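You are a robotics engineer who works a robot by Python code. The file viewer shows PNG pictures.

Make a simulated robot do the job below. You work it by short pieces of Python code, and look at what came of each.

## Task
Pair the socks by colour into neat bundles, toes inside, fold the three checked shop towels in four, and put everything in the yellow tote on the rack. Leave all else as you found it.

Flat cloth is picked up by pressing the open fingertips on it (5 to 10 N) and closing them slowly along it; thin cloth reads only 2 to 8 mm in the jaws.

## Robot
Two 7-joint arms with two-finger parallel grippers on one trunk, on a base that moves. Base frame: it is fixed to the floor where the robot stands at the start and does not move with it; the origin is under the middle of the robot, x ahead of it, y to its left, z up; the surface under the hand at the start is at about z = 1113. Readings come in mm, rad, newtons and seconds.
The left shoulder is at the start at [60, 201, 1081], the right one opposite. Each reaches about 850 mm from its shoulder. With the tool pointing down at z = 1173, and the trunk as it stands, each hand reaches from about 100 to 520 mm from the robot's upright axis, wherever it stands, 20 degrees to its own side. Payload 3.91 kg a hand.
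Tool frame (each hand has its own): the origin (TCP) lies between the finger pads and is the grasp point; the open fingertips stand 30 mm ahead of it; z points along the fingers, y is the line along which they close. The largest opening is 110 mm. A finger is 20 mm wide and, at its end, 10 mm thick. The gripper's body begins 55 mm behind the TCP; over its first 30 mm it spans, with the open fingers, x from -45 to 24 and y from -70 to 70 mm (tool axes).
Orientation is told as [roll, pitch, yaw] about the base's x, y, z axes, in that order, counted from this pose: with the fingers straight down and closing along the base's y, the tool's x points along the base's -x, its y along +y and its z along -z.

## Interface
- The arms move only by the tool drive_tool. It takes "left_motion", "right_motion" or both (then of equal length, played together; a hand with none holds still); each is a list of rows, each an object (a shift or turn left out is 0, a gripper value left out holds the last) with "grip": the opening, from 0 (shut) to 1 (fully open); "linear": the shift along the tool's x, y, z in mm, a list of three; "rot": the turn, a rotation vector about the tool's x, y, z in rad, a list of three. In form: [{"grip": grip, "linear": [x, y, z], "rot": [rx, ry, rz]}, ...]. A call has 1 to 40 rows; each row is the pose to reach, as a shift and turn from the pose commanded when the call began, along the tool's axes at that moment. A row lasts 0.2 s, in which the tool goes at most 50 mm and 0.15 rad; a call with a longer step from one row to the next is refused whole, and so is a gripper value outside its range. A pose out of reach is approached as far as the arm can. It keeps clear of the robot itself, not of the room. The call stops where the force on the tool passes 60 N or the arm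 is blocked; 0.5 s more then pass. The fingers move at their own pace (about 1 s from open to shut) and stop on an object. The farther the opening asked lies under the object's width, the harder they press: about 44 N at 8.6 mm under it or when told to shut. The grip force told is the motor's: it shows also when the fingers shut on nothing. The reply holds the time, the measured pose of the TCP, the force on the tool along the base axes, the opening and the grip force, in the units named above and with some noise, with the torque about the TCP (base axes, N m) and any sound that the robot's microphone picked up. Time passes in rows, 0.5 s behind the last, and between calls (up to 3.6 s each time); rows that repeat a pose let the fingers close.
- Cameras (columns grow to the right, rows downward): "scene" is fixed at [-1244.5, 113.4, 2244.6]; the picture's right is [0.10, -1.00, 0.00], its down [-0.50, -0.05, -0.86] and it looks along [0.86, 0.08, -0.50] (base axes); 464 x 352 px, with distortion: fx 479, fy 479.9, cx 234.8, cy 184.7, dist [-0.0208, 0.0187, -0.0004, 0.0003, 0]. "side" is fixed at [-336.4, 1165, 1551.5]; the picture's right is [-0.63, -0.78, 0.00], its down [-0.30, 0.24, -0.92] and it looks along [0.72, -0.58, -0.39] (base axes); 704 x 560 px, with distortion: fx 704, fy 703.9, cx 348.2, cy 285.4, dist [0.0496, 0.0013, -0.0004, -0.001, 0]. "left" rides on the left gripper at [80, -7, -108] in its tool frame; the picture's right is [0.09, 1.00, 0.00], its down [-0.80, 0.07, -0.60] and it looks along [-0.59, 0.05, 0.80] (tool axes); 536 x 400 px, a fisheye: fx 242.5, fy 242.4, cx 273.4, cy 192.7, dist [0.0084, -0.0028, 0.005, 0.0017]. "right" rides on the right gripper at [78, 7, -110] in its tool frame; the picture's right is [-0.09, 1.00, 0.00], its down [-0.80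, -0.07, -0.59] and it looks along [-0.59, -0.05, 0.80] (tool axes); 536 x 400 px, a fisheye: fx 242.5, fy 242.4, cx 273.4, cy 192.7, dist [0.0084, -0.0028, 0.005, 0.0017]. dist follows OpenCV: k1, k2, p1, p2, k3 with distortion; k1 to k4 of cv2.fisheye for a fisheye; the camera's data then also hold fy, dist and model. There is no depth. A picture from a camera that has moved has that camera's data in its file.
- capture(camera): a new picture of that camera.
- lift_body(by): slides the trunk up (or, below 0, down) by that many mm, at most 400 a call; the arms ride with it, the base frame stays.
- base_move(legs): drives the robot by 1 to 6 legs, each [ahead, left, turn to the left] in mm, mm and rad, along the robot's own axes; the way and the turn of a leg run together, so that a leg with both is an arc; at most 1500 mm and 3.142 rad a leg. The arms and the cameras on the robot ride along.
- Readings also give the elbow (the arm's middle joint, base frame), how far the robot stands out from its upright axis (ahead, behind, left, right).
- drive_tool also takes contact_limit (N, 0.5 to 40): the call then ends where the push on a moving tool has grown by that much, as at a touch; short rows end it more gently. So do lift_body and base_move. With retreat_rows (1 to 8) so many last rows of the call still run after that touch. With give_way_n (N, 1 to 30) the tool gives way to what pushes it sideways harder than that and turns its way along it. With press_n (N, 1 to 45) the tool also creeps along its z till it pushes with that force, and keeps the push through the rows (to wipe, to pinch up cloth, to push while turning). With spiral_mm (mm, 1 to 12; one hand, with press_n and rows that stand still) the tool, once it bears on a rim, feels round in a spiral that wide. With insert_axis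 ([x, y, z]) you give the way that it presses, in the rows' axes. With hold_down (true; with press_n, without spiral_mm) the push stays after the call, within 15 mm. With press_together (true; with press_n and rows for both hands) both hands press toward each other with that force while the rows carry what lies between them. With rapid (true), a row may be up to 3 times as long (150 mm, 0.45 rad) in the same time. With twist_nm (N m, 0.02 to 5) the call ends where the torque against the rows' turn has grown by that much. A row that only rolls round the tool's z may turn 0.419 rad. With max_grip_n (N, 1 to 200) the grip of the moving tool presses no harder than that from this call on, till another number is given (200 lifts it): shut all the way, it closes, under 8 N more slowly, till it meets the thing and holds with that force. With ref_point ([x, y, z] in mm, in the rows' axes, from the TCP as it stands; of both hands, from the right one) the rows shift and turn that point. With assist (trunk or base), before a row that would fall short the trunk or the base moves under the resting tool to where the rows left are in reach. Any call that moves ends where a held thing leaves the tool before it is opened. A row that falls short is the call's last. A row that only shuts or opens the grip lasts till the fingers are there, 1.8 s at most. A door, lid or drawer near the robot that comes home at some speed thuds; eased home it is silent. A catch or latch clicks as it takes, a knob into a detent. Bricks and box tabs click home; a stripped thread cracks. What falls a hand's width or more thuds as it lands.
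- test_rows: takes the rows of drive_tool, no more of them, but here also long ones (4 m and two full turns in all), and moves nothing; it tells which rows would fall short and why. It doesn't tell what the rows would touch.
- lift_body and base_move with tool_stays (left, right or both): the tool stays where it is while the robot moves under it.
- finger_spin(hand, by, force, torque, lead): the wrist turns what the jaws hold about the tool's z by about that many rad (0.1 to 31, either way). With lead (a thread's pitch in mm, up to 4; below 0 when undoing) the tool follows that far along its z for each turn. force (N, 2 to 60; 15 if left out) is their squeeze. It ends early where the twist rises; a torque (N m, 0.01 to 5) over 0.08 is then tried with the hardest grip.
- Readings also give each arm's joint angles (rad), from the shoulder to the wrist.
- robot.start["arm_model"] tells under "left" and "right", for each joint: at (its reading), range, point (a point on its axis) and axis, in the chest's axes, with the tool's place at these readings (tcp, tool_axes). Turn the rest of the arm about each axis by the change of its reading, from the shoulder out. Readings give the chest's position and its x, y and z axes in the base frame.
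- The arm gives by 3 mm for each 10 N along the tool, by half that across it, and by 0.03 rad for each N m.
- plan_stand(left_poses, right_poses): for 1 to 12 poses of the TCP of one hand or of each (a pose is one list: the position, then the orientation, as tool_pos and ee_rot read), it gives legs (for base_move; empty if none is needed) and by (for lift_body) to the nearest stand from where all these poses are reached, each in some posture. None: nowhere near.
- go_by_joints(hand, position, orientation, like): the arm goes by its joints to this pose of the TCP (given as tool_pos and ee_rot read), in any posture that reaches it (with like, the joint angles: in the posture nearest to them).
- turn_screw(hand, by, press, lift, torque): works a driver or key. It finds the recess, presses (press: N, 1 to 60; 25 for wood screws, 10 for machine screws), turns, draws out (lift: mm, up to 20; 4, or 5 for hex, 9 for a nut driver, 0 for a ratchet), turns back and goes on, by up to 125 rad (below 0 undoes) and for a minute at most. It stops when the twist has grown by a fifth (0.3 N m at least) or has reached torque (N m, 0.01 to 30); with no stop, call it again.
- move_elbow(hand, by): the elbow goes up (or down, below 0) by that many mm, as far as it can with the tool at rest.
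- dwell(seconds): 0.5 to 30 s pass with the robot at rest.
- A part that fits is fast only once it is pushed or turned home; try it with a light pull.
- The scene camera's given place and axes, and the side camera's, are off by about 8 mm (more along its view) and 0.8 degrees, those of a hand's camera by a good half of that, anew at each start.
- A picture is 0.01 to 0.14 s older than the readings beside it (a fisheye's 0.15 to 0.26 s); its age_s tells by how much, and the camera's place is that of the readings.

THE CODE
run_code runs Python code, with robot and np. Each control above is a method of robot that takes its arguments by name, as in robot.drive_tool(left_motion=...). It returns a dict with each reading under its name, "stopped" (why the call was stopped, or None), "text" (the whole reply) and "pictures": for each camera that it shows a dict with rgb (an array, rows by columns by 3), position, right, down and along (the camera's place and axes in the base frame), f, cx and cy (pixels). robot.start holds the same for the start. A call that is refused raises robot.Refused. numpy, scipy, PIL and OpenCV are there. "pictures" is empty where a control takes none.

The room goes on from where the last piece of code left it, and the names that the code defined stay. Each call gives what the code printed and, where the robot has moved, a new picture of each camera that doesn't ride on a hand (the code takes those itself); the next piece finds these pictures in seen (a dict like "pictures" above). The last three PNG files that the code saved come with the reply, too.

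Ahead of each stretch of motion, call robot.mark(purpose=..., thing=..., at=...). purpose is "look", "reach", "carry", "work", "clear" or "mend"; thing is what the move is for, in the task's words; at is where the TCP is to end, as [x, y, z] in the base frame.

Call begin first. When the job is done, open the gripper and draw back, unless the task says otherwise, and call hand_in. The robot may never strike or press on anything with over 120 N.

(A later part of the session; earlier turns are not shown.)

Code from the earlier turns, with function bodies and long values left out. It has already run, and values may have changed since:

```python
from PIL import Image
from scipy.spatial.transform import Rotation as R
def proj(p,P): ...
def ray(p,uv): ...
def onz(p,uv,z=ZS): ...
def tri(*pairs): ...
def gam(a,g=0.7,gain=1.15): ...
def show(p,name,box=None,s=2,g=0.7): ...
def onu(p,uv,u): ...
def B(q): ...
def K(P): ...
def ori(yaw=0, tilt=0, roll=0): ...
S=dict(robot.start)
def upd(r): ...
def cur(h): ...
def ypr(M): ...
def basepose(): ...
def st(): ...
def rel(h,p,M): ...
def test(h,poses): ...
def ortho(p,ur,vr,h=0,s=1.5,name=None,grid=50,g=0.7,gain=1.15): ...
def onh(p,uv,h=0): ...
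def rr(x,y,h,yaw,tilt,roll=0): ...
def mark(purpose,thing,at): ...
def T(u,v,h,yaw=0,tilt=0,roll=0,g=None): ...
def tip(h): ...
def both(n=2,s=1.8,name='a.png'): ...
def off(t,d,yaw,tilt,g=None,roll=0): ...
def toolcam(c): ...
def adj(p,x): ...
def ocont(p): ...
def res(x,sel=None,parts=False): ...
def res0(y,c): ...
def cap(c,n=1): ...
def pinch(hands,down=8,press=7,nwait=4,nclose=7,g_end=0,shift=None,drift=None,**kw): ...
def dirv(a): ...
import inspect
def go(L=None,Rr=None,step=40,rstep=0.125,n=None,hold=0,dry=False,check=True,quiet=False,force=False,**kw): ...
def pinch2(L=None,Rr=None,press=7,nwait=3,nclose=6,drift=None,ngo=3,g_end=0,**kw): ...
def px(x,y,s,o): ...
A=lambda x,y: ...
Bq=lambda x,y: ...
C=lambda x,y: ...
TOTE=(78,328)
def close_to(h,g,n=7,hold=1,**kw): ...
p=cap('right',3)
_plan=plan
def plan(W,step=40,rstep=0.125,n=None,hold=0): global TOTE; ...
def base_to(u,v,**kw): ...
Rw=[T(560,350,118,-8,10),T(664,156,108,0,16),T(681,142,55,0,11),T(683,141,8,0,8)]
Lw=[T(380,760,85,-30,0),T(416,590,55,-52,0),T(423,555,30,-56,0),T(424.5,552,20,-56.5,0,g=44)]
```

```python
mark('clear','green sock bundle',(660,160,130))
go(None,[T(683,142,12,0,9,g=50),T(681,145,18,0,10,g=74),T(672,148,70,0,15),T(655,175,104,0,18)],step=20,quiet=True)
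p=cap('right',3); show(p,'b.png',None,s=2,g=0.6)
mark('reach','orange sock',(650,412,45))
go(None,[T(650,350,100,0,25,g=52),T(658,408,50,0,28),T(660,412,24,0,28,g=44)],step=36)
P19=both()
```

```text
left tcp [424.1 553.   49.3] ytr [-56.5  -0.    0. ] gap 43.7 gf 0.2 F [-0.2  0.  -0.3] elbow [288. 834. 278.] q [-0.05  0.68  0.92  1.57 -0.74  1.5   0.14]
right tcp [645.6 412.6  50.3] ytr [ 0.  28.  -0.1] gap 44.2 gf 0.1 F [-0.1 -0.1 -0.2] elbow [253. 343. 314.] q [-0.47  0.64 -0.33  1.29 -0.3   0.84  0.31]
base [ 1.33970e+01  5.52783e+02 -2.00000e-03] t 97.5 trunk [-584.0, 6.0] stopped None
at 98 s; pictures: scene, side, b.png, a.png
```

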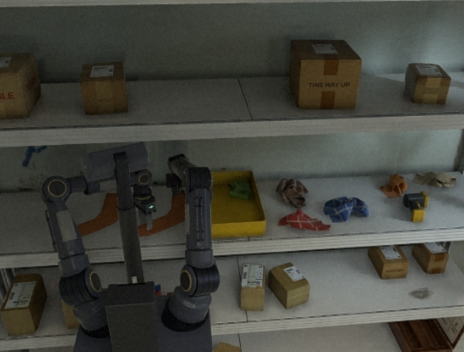

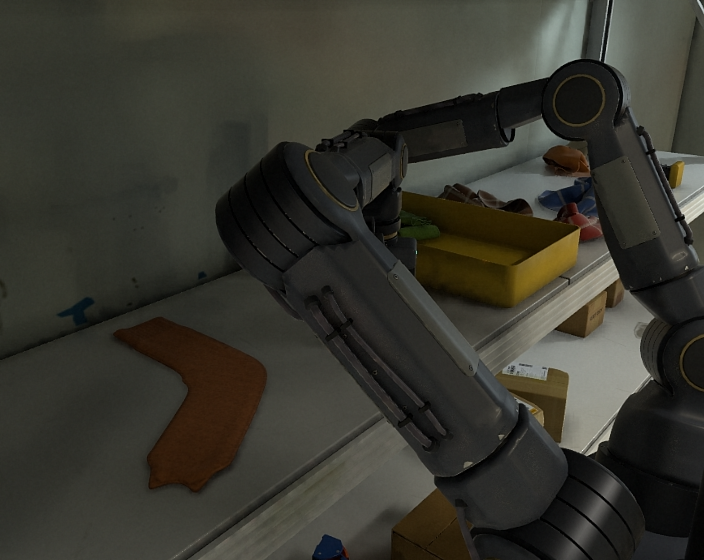

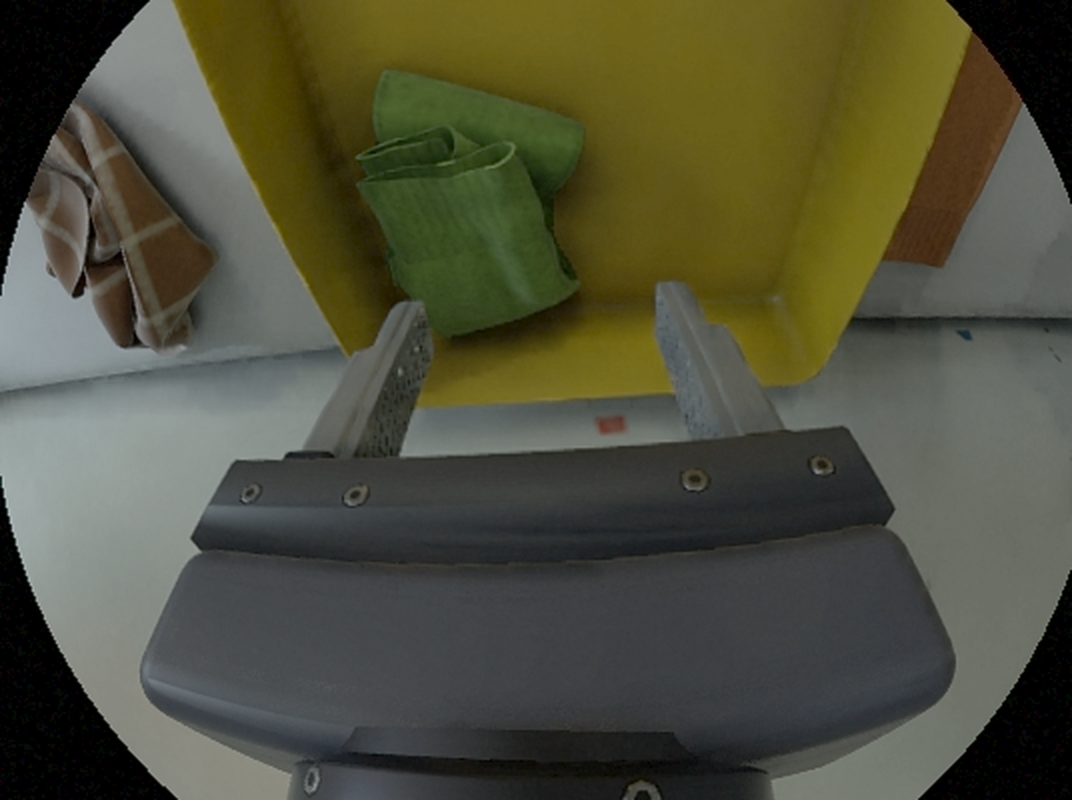

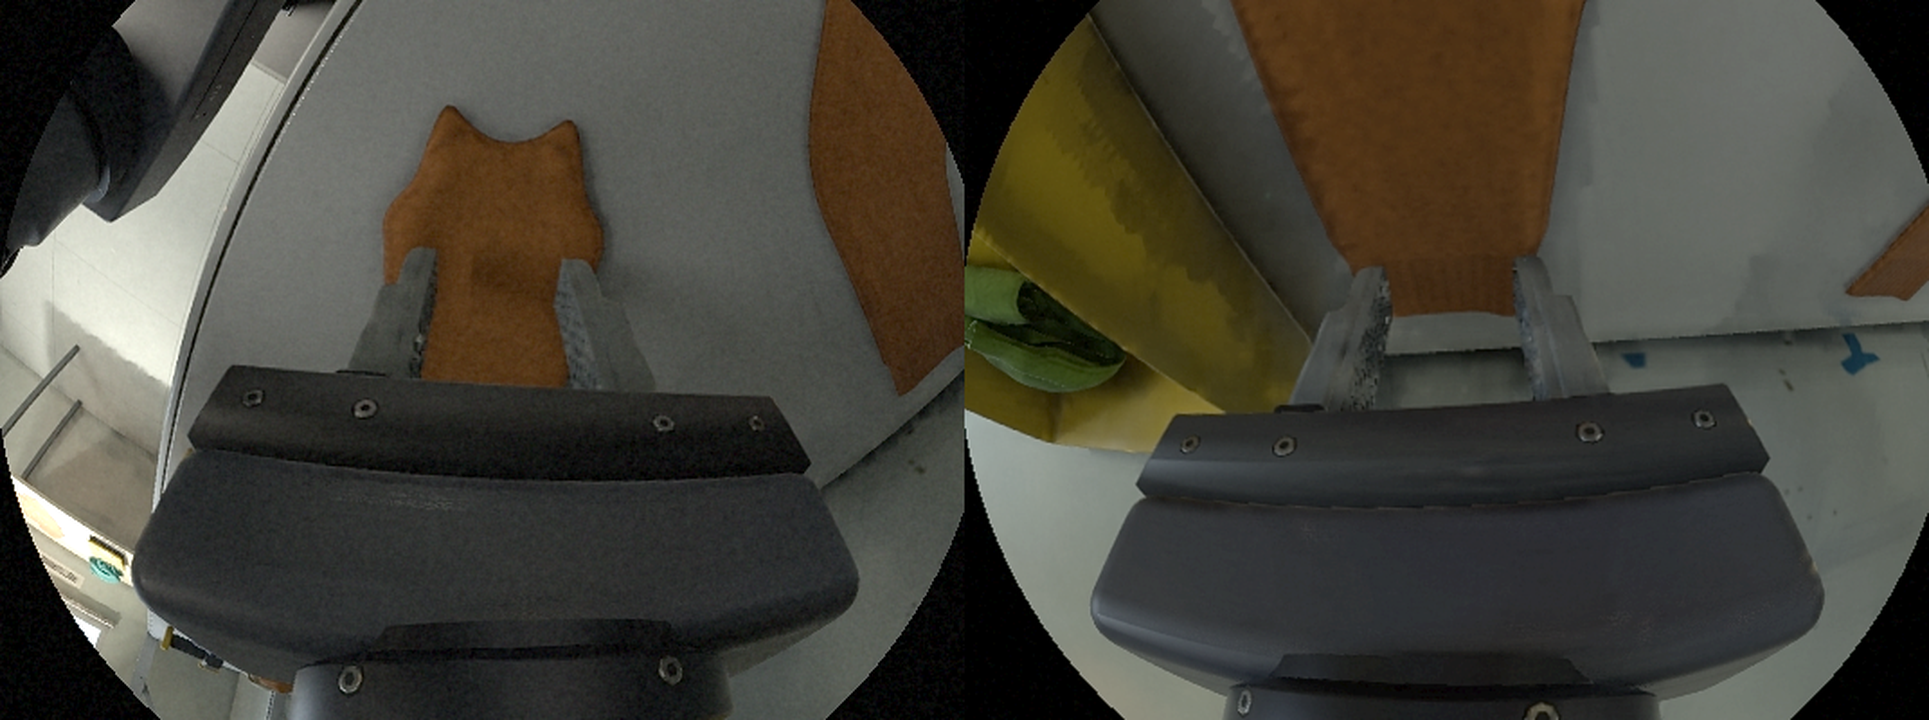

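```python
st()
print(test('right',[T(640,560,100,0,30)[:2],T(650,660,80,0,30)[:2],T(670,710,9,0,30)[:2]]))
r=pinch2(T(424.5,552.5,7,-56.5,0),T(667,412,12,0,30),nclose=7)
P20=both()
```

```text
left tcp [424.1 553.   49.3] ytr [-56.5  -0.    0. ] gap 43.7 gf 0.2 F [-0.2  0.  -0.3] elbow [288. 834. 278.] q [-0.05  0.68  0.92  1.57 -0.74  1.5   0.14]
right tcp [645.6 412.6  50.3] ytr [ 0.  28.  -0.1] gap 44.2 gf 0.1 F [-0.1 -0.1 -0.2] elbow [253. 343. 314.] q [-0.47  0.64 -0.33  1.29 -0.3   0.84  0.31]
base [ 1.33970e+01  5.52783e+02 -2.00000e-03] t 97.5 trunk [-584.0, 6.0] stopped None
right hand would fall short: row 2, 3 (row 2: the arm would meet the other arm; short by 91.0 mm and 0.0 rad; no clear posture reaches the last pose from here; it does with the base 71.0 mm ahead and 71.0 to the left and the trunk moved by -150.0; it does with the tool turned by [0.436, 0.087, 0.262] rad about the base axes; with assist the robot looks for a place from which the rows are in reach)
left tcp [424.8 552.2  31.6] ytr [-56.7  -0.1  -0.1] gap 3.1 gf 43.6 F [-0.3 -0.9  6.7] elbow [292. 833. 273.] q [-0.04  0.7   0.9   1.6  -0.75  1.46  0.14]
right tcp [657.1 412.2  32.6] ytr [-0.1 30.5  0.1] gap 3.1 gf 42.8 F [ 0.2 -0.1  8.4] elbow [262. 347. 308.] q [-0.45  0.67 -0.34  1.31 -0.31  0.74  0.32]
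base [ 1.33970e+01  5.52783e+02 -2.00000e-03] t 102.3 trunk [-584.0, 6.0] stopped None
tips {'left_motion': array([424.8, 552.2,   1.6]), 'right_motion': array([672.3, 412.2,   6.7])}
at 102 s; pictures: scene, side, a.png
```

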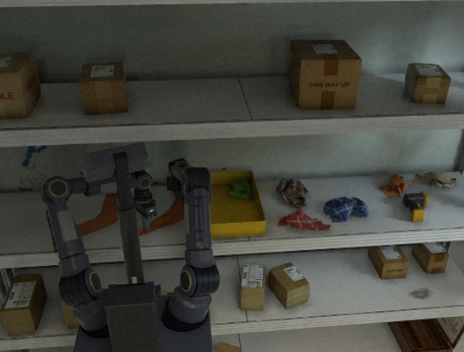

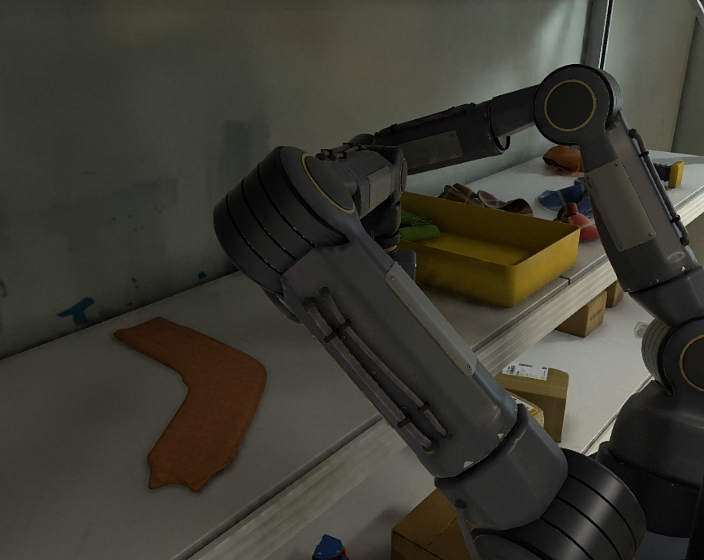

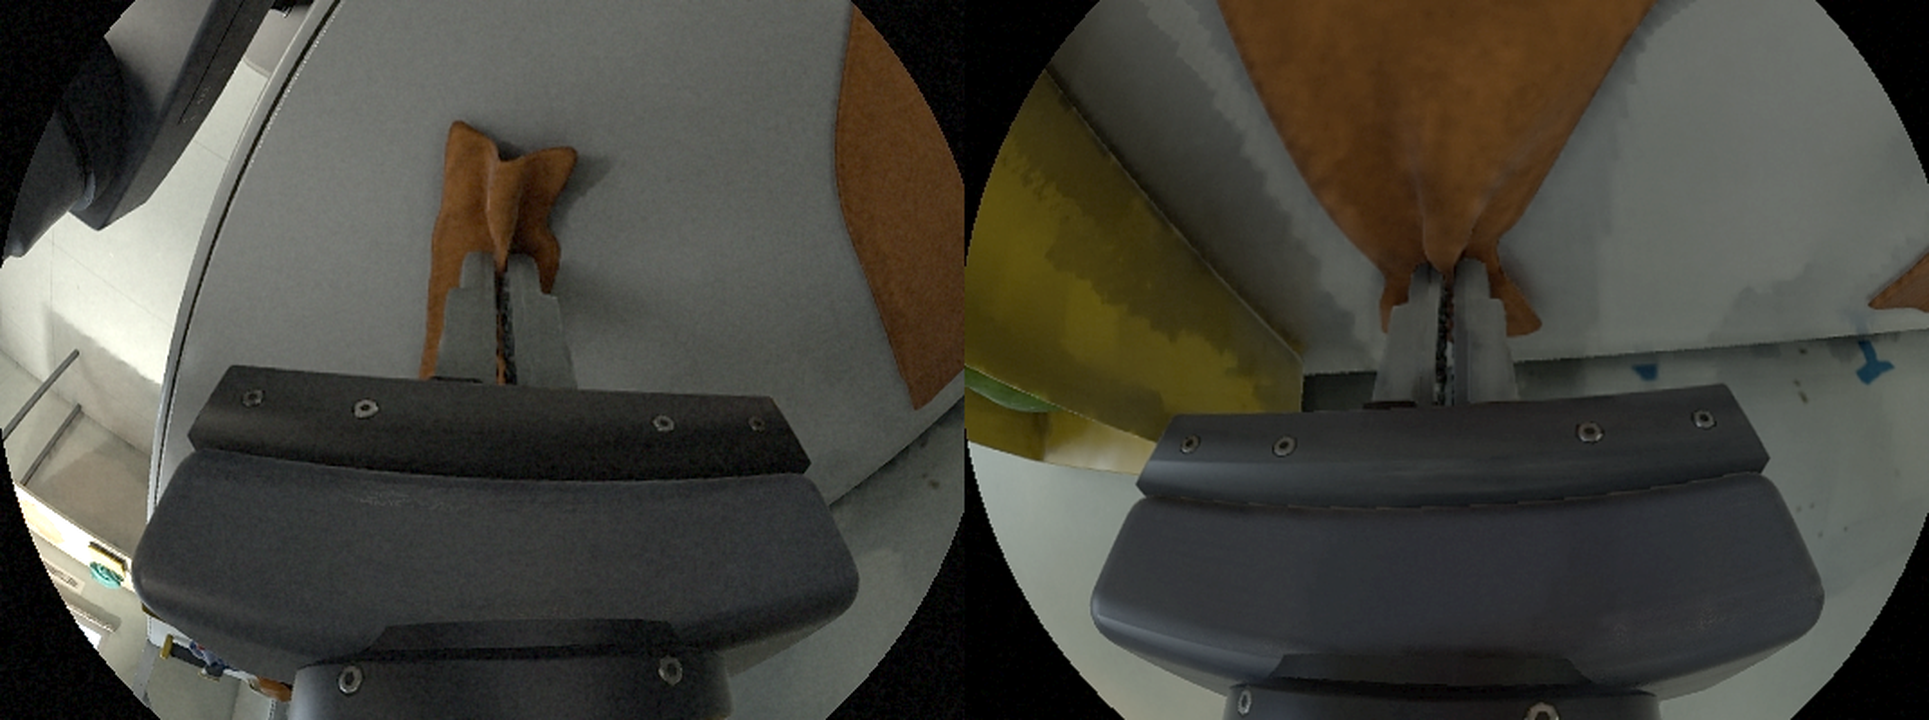

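```python
tl,tr=tip('left'),tip('right')
path=[(-8,2,52),(-25,60,100),(-32,180,108),(-24,245,82),(-7,285,38),(0,298,17)]
Lw=[off(tl,np.array(d)+[3,2,0],-56.5,0) for d in path];Rw=[off(tr,d,0,31) for d in path]
mark('carry','orange sock',(427,852,34))
go(Lw,Rw,step=30)
P21=both()
a=ortho(P21['left'],(350,520),(780,950),h=3,s=4,grid=20);b=ortho(P21['right'],(580,750),(630,800),h=3,s=4,grid=20)
Image.fromarray(np.hstack([a,b])).save('b.png')
```

```text
left tcp [426.2 851.8  45.9] ytr [-56.2  -0.    0.1] gap 3.1 gf 43.8 F [ 0.4 -0.1 -0.2] elbow [126. 915. 320.] q [ 0.79  0.21  0.88  1.71 -0.53  1.35 -0.77]
right tcp [656.7 709.3  45.4] ytr [-0.1 30.4 -0.1] gap 3.1 gf 43.1 F [-0.5  0.2 -0.1] elbow [301. 522. 211.] q [-0.78  1.23 -0.3   0.54 -0.33  1.19  0.7 ]
base [ 1.33970e+01  5.52783e+02 -2.00000e-03] t 106.8 trunk [-584.0, 6.0] stopped None
at 107 s; pictures: scene, side, a.png, b.png
```

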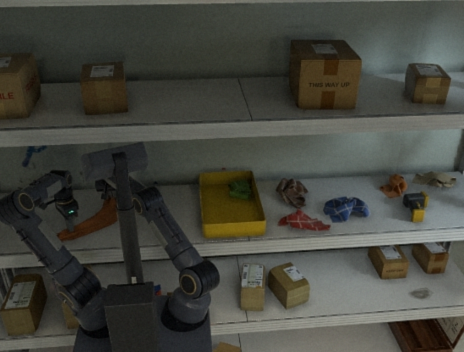

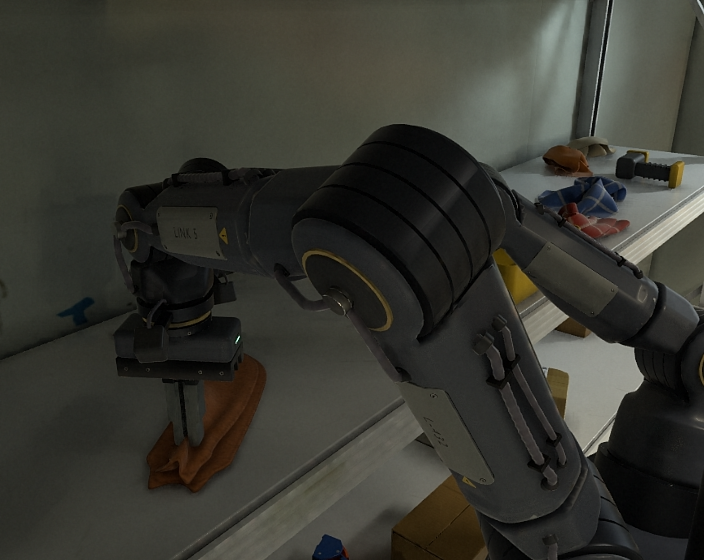

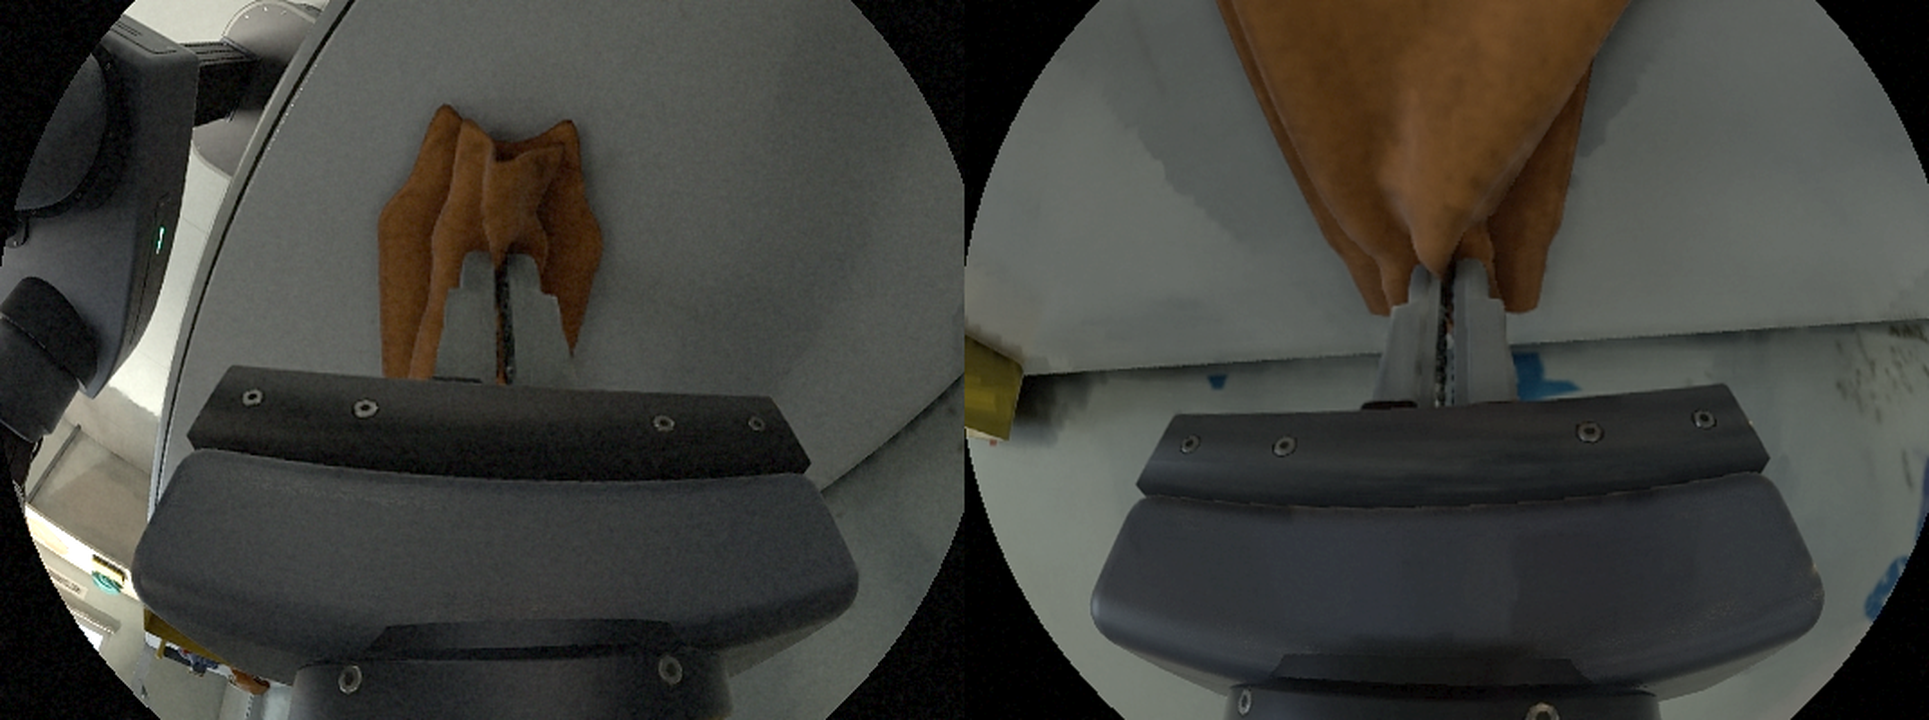

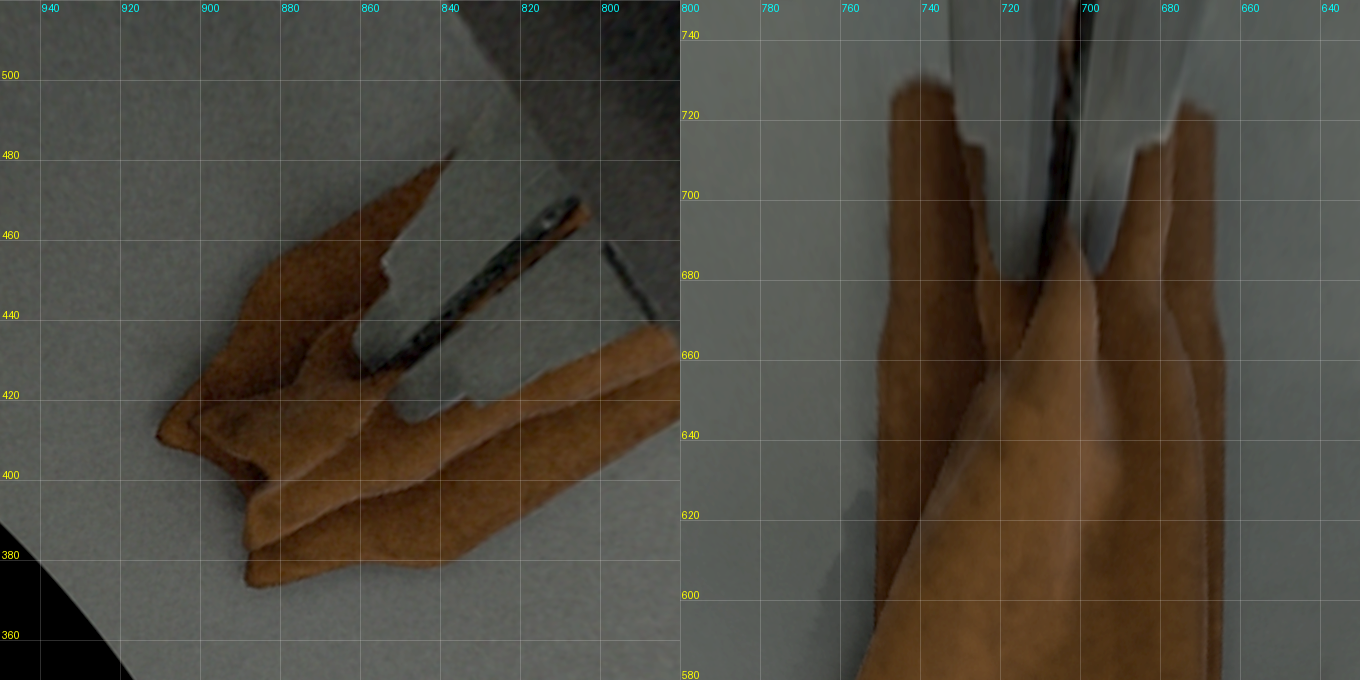

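```python
go([T(425.5,851.5,4,-56.5,0),T(425.5,851.5,3.2,-56.5,0,g=45)],[T(672,709.5,9.2,0,30.5),T(672,709.5,8.5,0,30.5,g=45)],n=8,hold=1)
P22=both()
ortho(P22['left'],(350,520),(780,950),h=6,s=4,grid=20,name='b.png')
```

```text
left tcp [426.2 851.4  34.1] ytr [-56.7   0.1  -0.3] gap 45.2 gf 0.1 F [0.3 0.8 2.2] elbow [130. 918. 317.] q [ 0.79  0.23  0.87  1.74 -0.54  1.32 -0.76]
right tcp [656.5 709.1  34.8] ytr [ 0.2 30.4  0.3] gap 48.4 gf 0.1 F [-0.1  0.5  2.5] elbow [300. 520. 213.] q [-0.78  1.22 -0.3   0.58 -0.33  1.15  0.71]
base [ 1.33970e+01  5.52783e+02 -2.00000e-03] t 119.9 trunk [-584.0, 6.0] stopped None
at 120 s; pictures: scene, side, a.png, b.png
```

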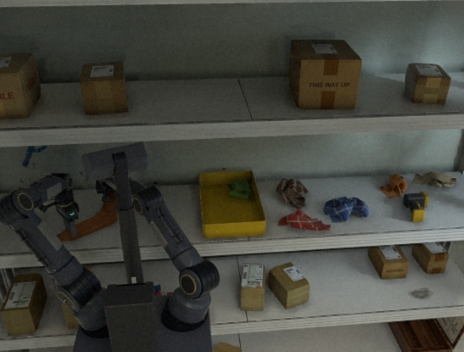

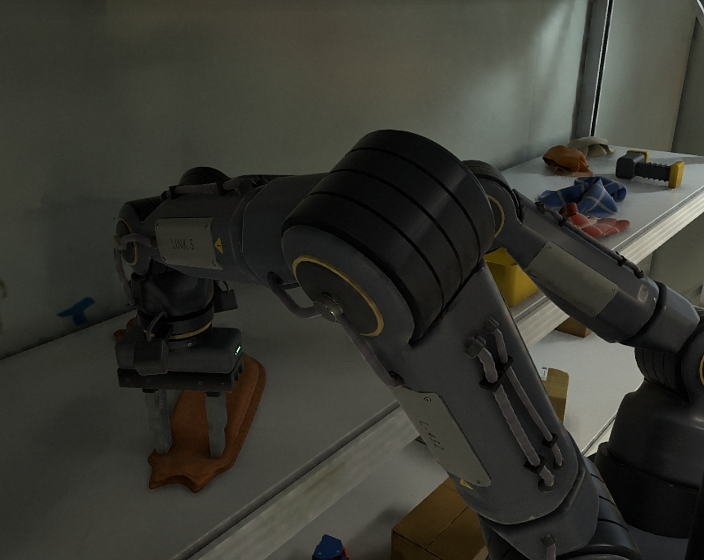

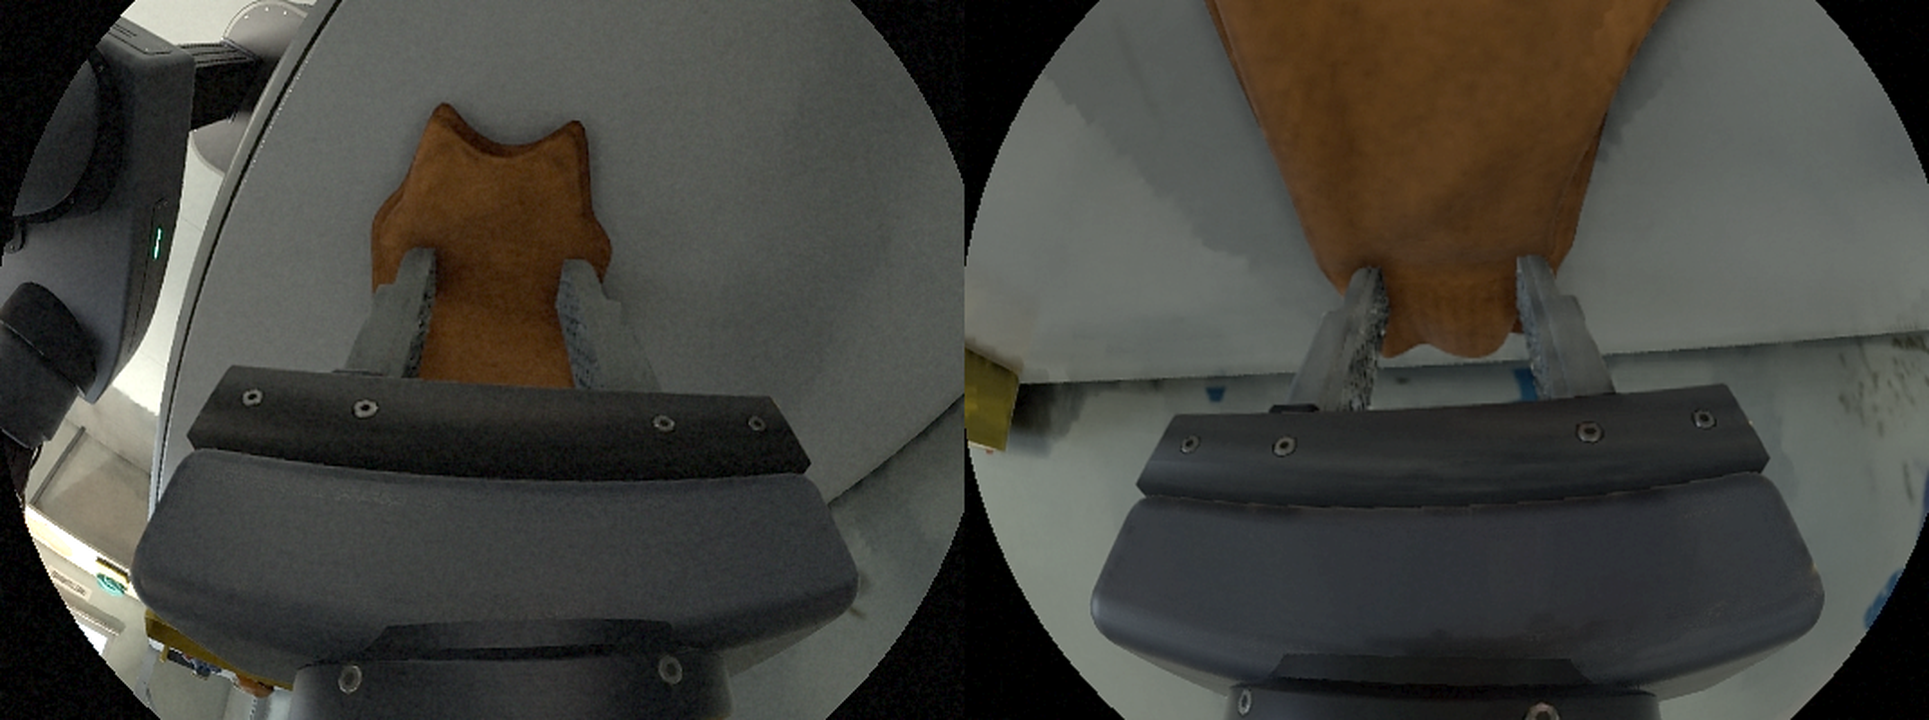

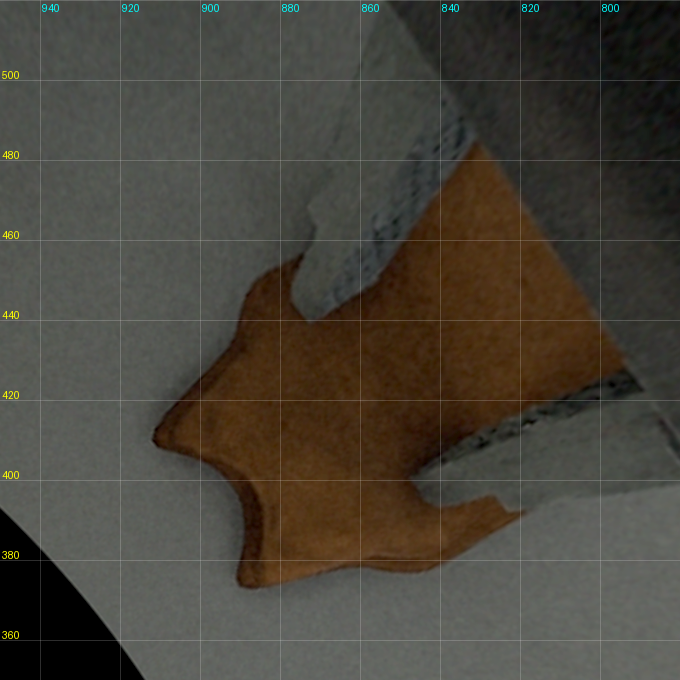

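```python
Lw=[T(425,852,28,-50,0),T(419,859,34,-8,0,g=43),T(415.5,863,18,33.5,0,g=42)]
Rw=[T(655,700,45,0,30),T(590,560,70,-10,20,g=70),T(520,450,75,-20,8,g=100)]
mark('reach','orange socks, toes',Lw[-1][0])
go(Lw,Rw,quiet=True)
r=pinch2(T(415.5,863,7,33.5,0),press=7.5,ngo=2,nclose=7,drift={'left':16*dirv(-56.5)})
P23=both()
```

```text
left tcp [424.1 850.3  33.2] ytr [33.7  0.3 -0. ] gap 7.3 gf 5.4 F [-0.7  1.1  7.9] elbow [127. 901. 326.] q [ 0.61  0.19  0.64  1.75 -0.48  1.28  0.77]
right tcp [515.7 451.4 104.5] ytr [-19.8   8.3  -0.2] gap 99.3 gf 0.0 F [-0.3  0.2 -0.5] elbow [197. 349. 341.] q [-0.71  0.5  -0.39  1.33 -0.24  1.36  0.74]
base [ 1.33970e+01  5.52783e+02 -2.00000e-03] t 127.0 trunk [-584.0, 6.0] stopped None
tips {'left_motion': array([424.2, 850.4,   3.2])}
at 127 s; pictures: scene, side, a.png
```

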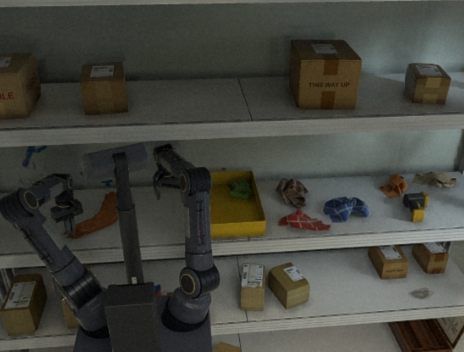

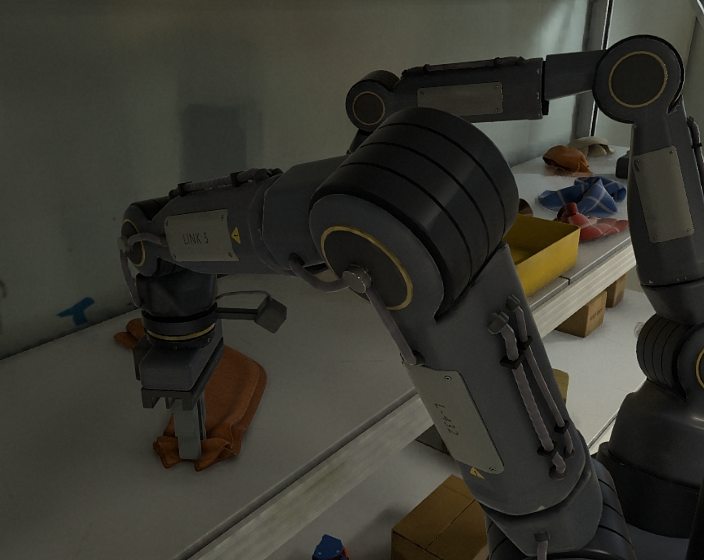

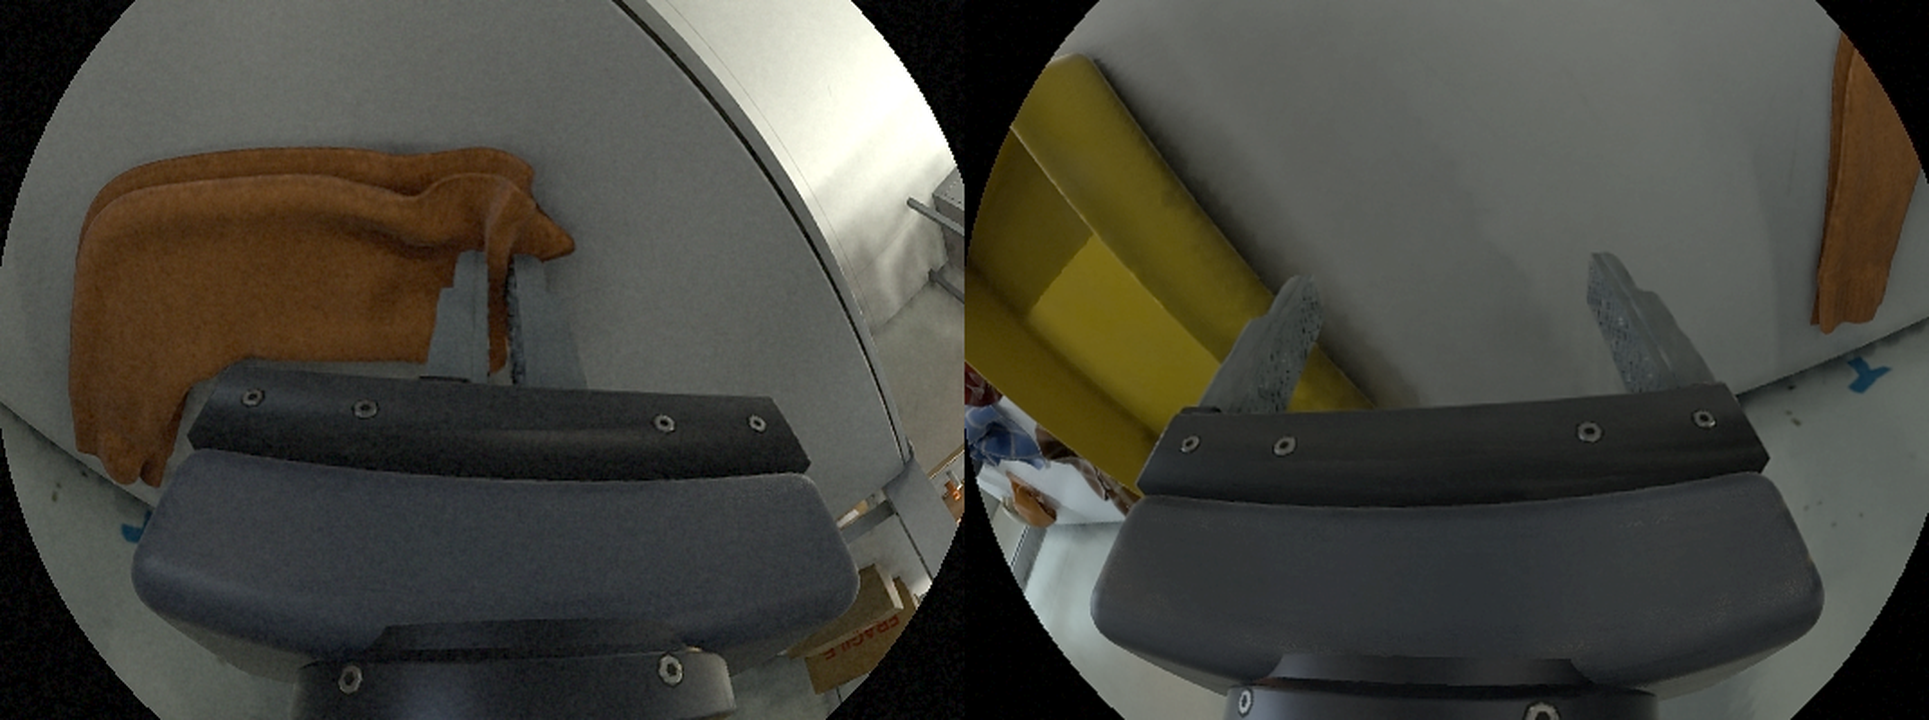

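```python
Lw=[T(433,837,38,35,0,4),T(470,794,72,41,0,12),T(512,752,58,49,0,18),T(535,728,22,54,0,20)]
mark('work','orange socks, fold the toes in',Lw[-1][0])
go(Lw,step=20)
P24=both()
ortho(P24['left'],(400,760),(620,870),h=10,s=2.5,grid=20,name='b.png')
```

```text
left tcp [543.4 720.4  47.4] ytr [53.8 -0.2 19.9] gap 5.2 gf 43.8 F [-0.  -0.1  0.4] elbow [323. 830. 243.] q [-0.01  0.83  0.55  1.01 -0.75  1.91  1.44]
right tcp [515.7 451.1 104.6] ytr [-19.8   8.3  -0.2] gap 99.3 gf 0.0 F [-0.1 -0.1 -0.4] elbow [196. 348. 342.] q [-0.71  0.5  -0.39  1.34 -0.24  1.36  0.74]
base [ 1.33970e+01  5.52783e+02 -2.00000e-03] t 130.4 trunk [-584.0, 6.0] stopped None
at 130 s; pictures: scene, side, a.png, b.png
```

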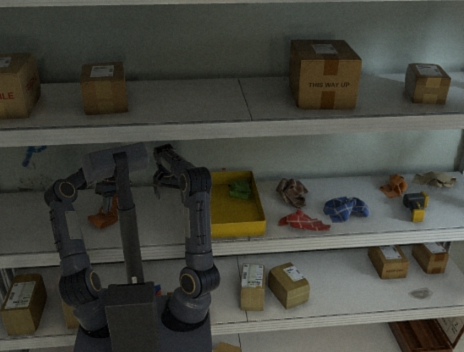

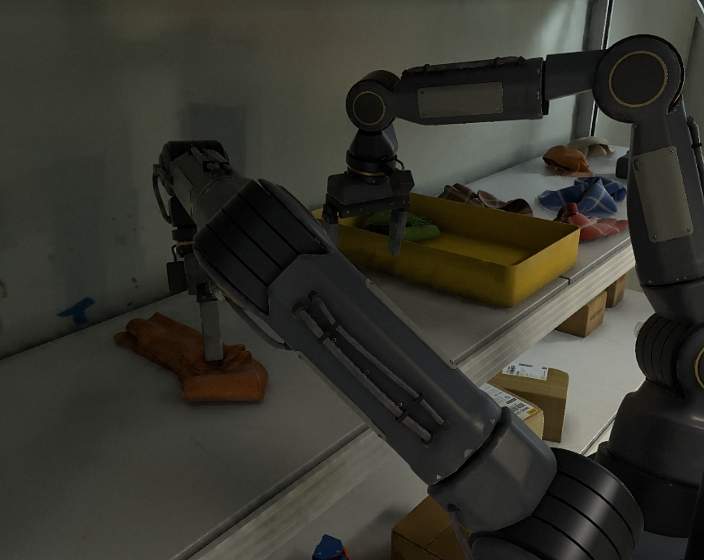

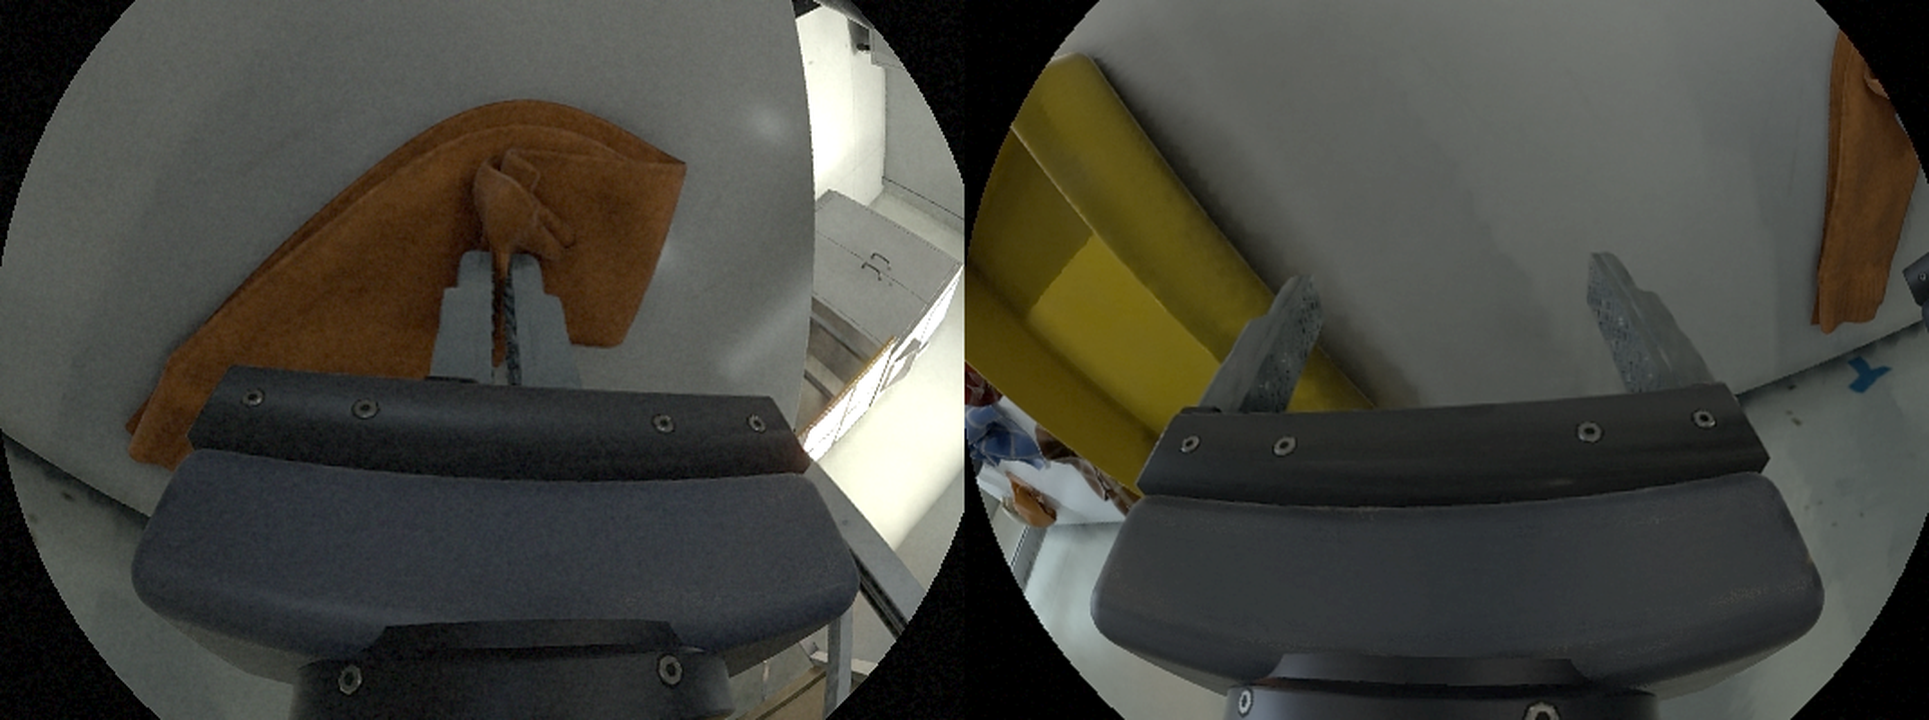

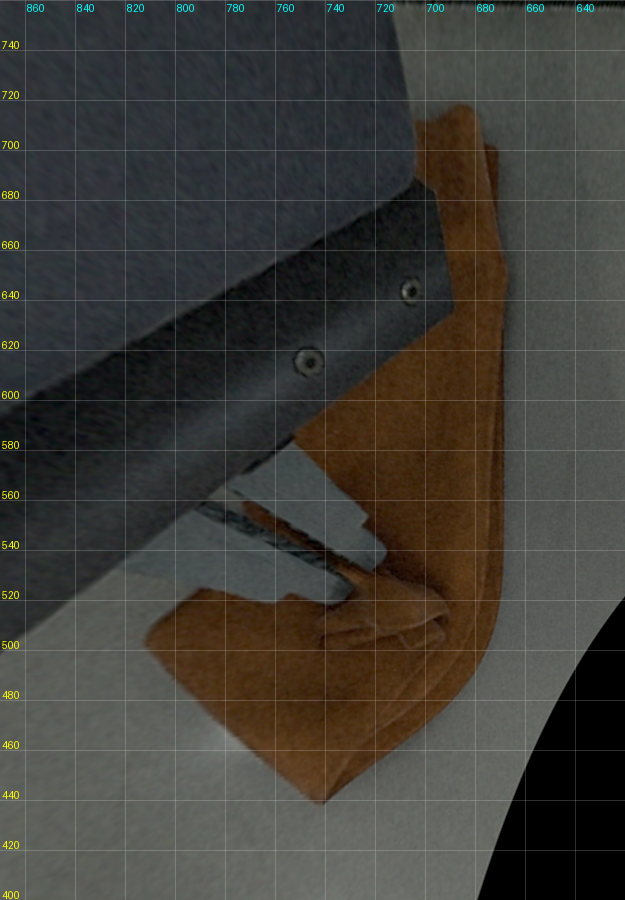

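```python
print(K(S['chest position']))
for u,rl in ((684,0),(682,0),(680,0.5),(678,1)):
    print(u,rl,test('left',[T(630,712,58,74,0,0)[:2],T(u-3,710,26,90,0,-5)[:2],T(u,710,7,90,0,rl)[:2],T(u,710,1,90,0,rl)[:2]])[:150])
```

```text
[ 17.1683078  553.20529572  26.3       ]
684 0 every row is in reach
682 0 every row is in reach
680 0.5 every row is in reach
678 1 every row is in reach
at 130 s; pictures: scene, side
```

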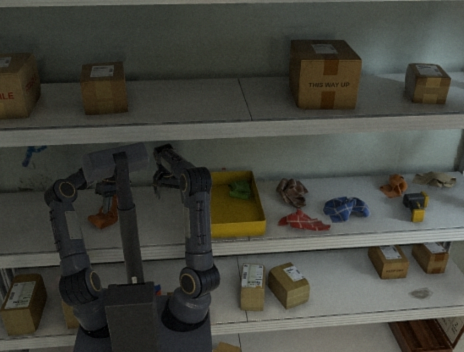

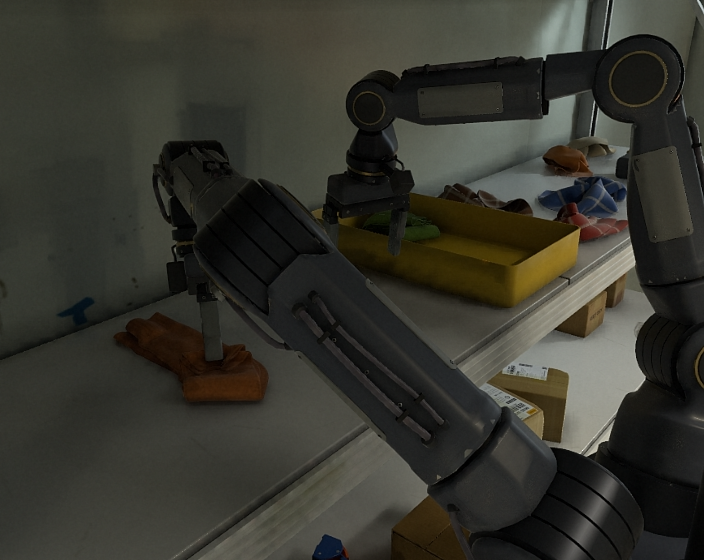

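```python
mark('reach','orange socks, cuffs',(678,710,56))
go([T(537,726,19,54,0,20,g=8),T(546,719,24,54,0,18,g=32),T(552,716,56,58,0,13,g=34),T(630,712,56,76,0,0,g=42),T(679,710,27,90,0,-5,g=44)],step=24)
P25=both()
ortho(P25['left'],(420,780),(600,860),h=5,s=2.8,grid=20,name='b.png')
```

```text
left tcp [676.5 711.9  56.5] ytr [90.3  0.4 -4.8] gap 44.2 gf 0.1 F [-0.5 -0.2 -0.2] elbow [360. 789. 205.] q [-0.1   1.01  0.44  0.51 -0.73  1.68  1.83]
right tcp [515.9 450.9 104.5] ytr [-19.8   8.3  -0.2] gap 99.3 gf 0.0 F [-0.3  0.2 -0.3] elbow [196. 348. 342.] q [-0.71  0.5  -0.39  1.34 -0.25  1.36  0.74]
base [ 1.33970e+01  5.52783e+02 -2.00000e-03] t 133.6 trunk [-584.0, 6.0] stopped None
at 134 s; pictures: scene, side, a.png, b.png
```

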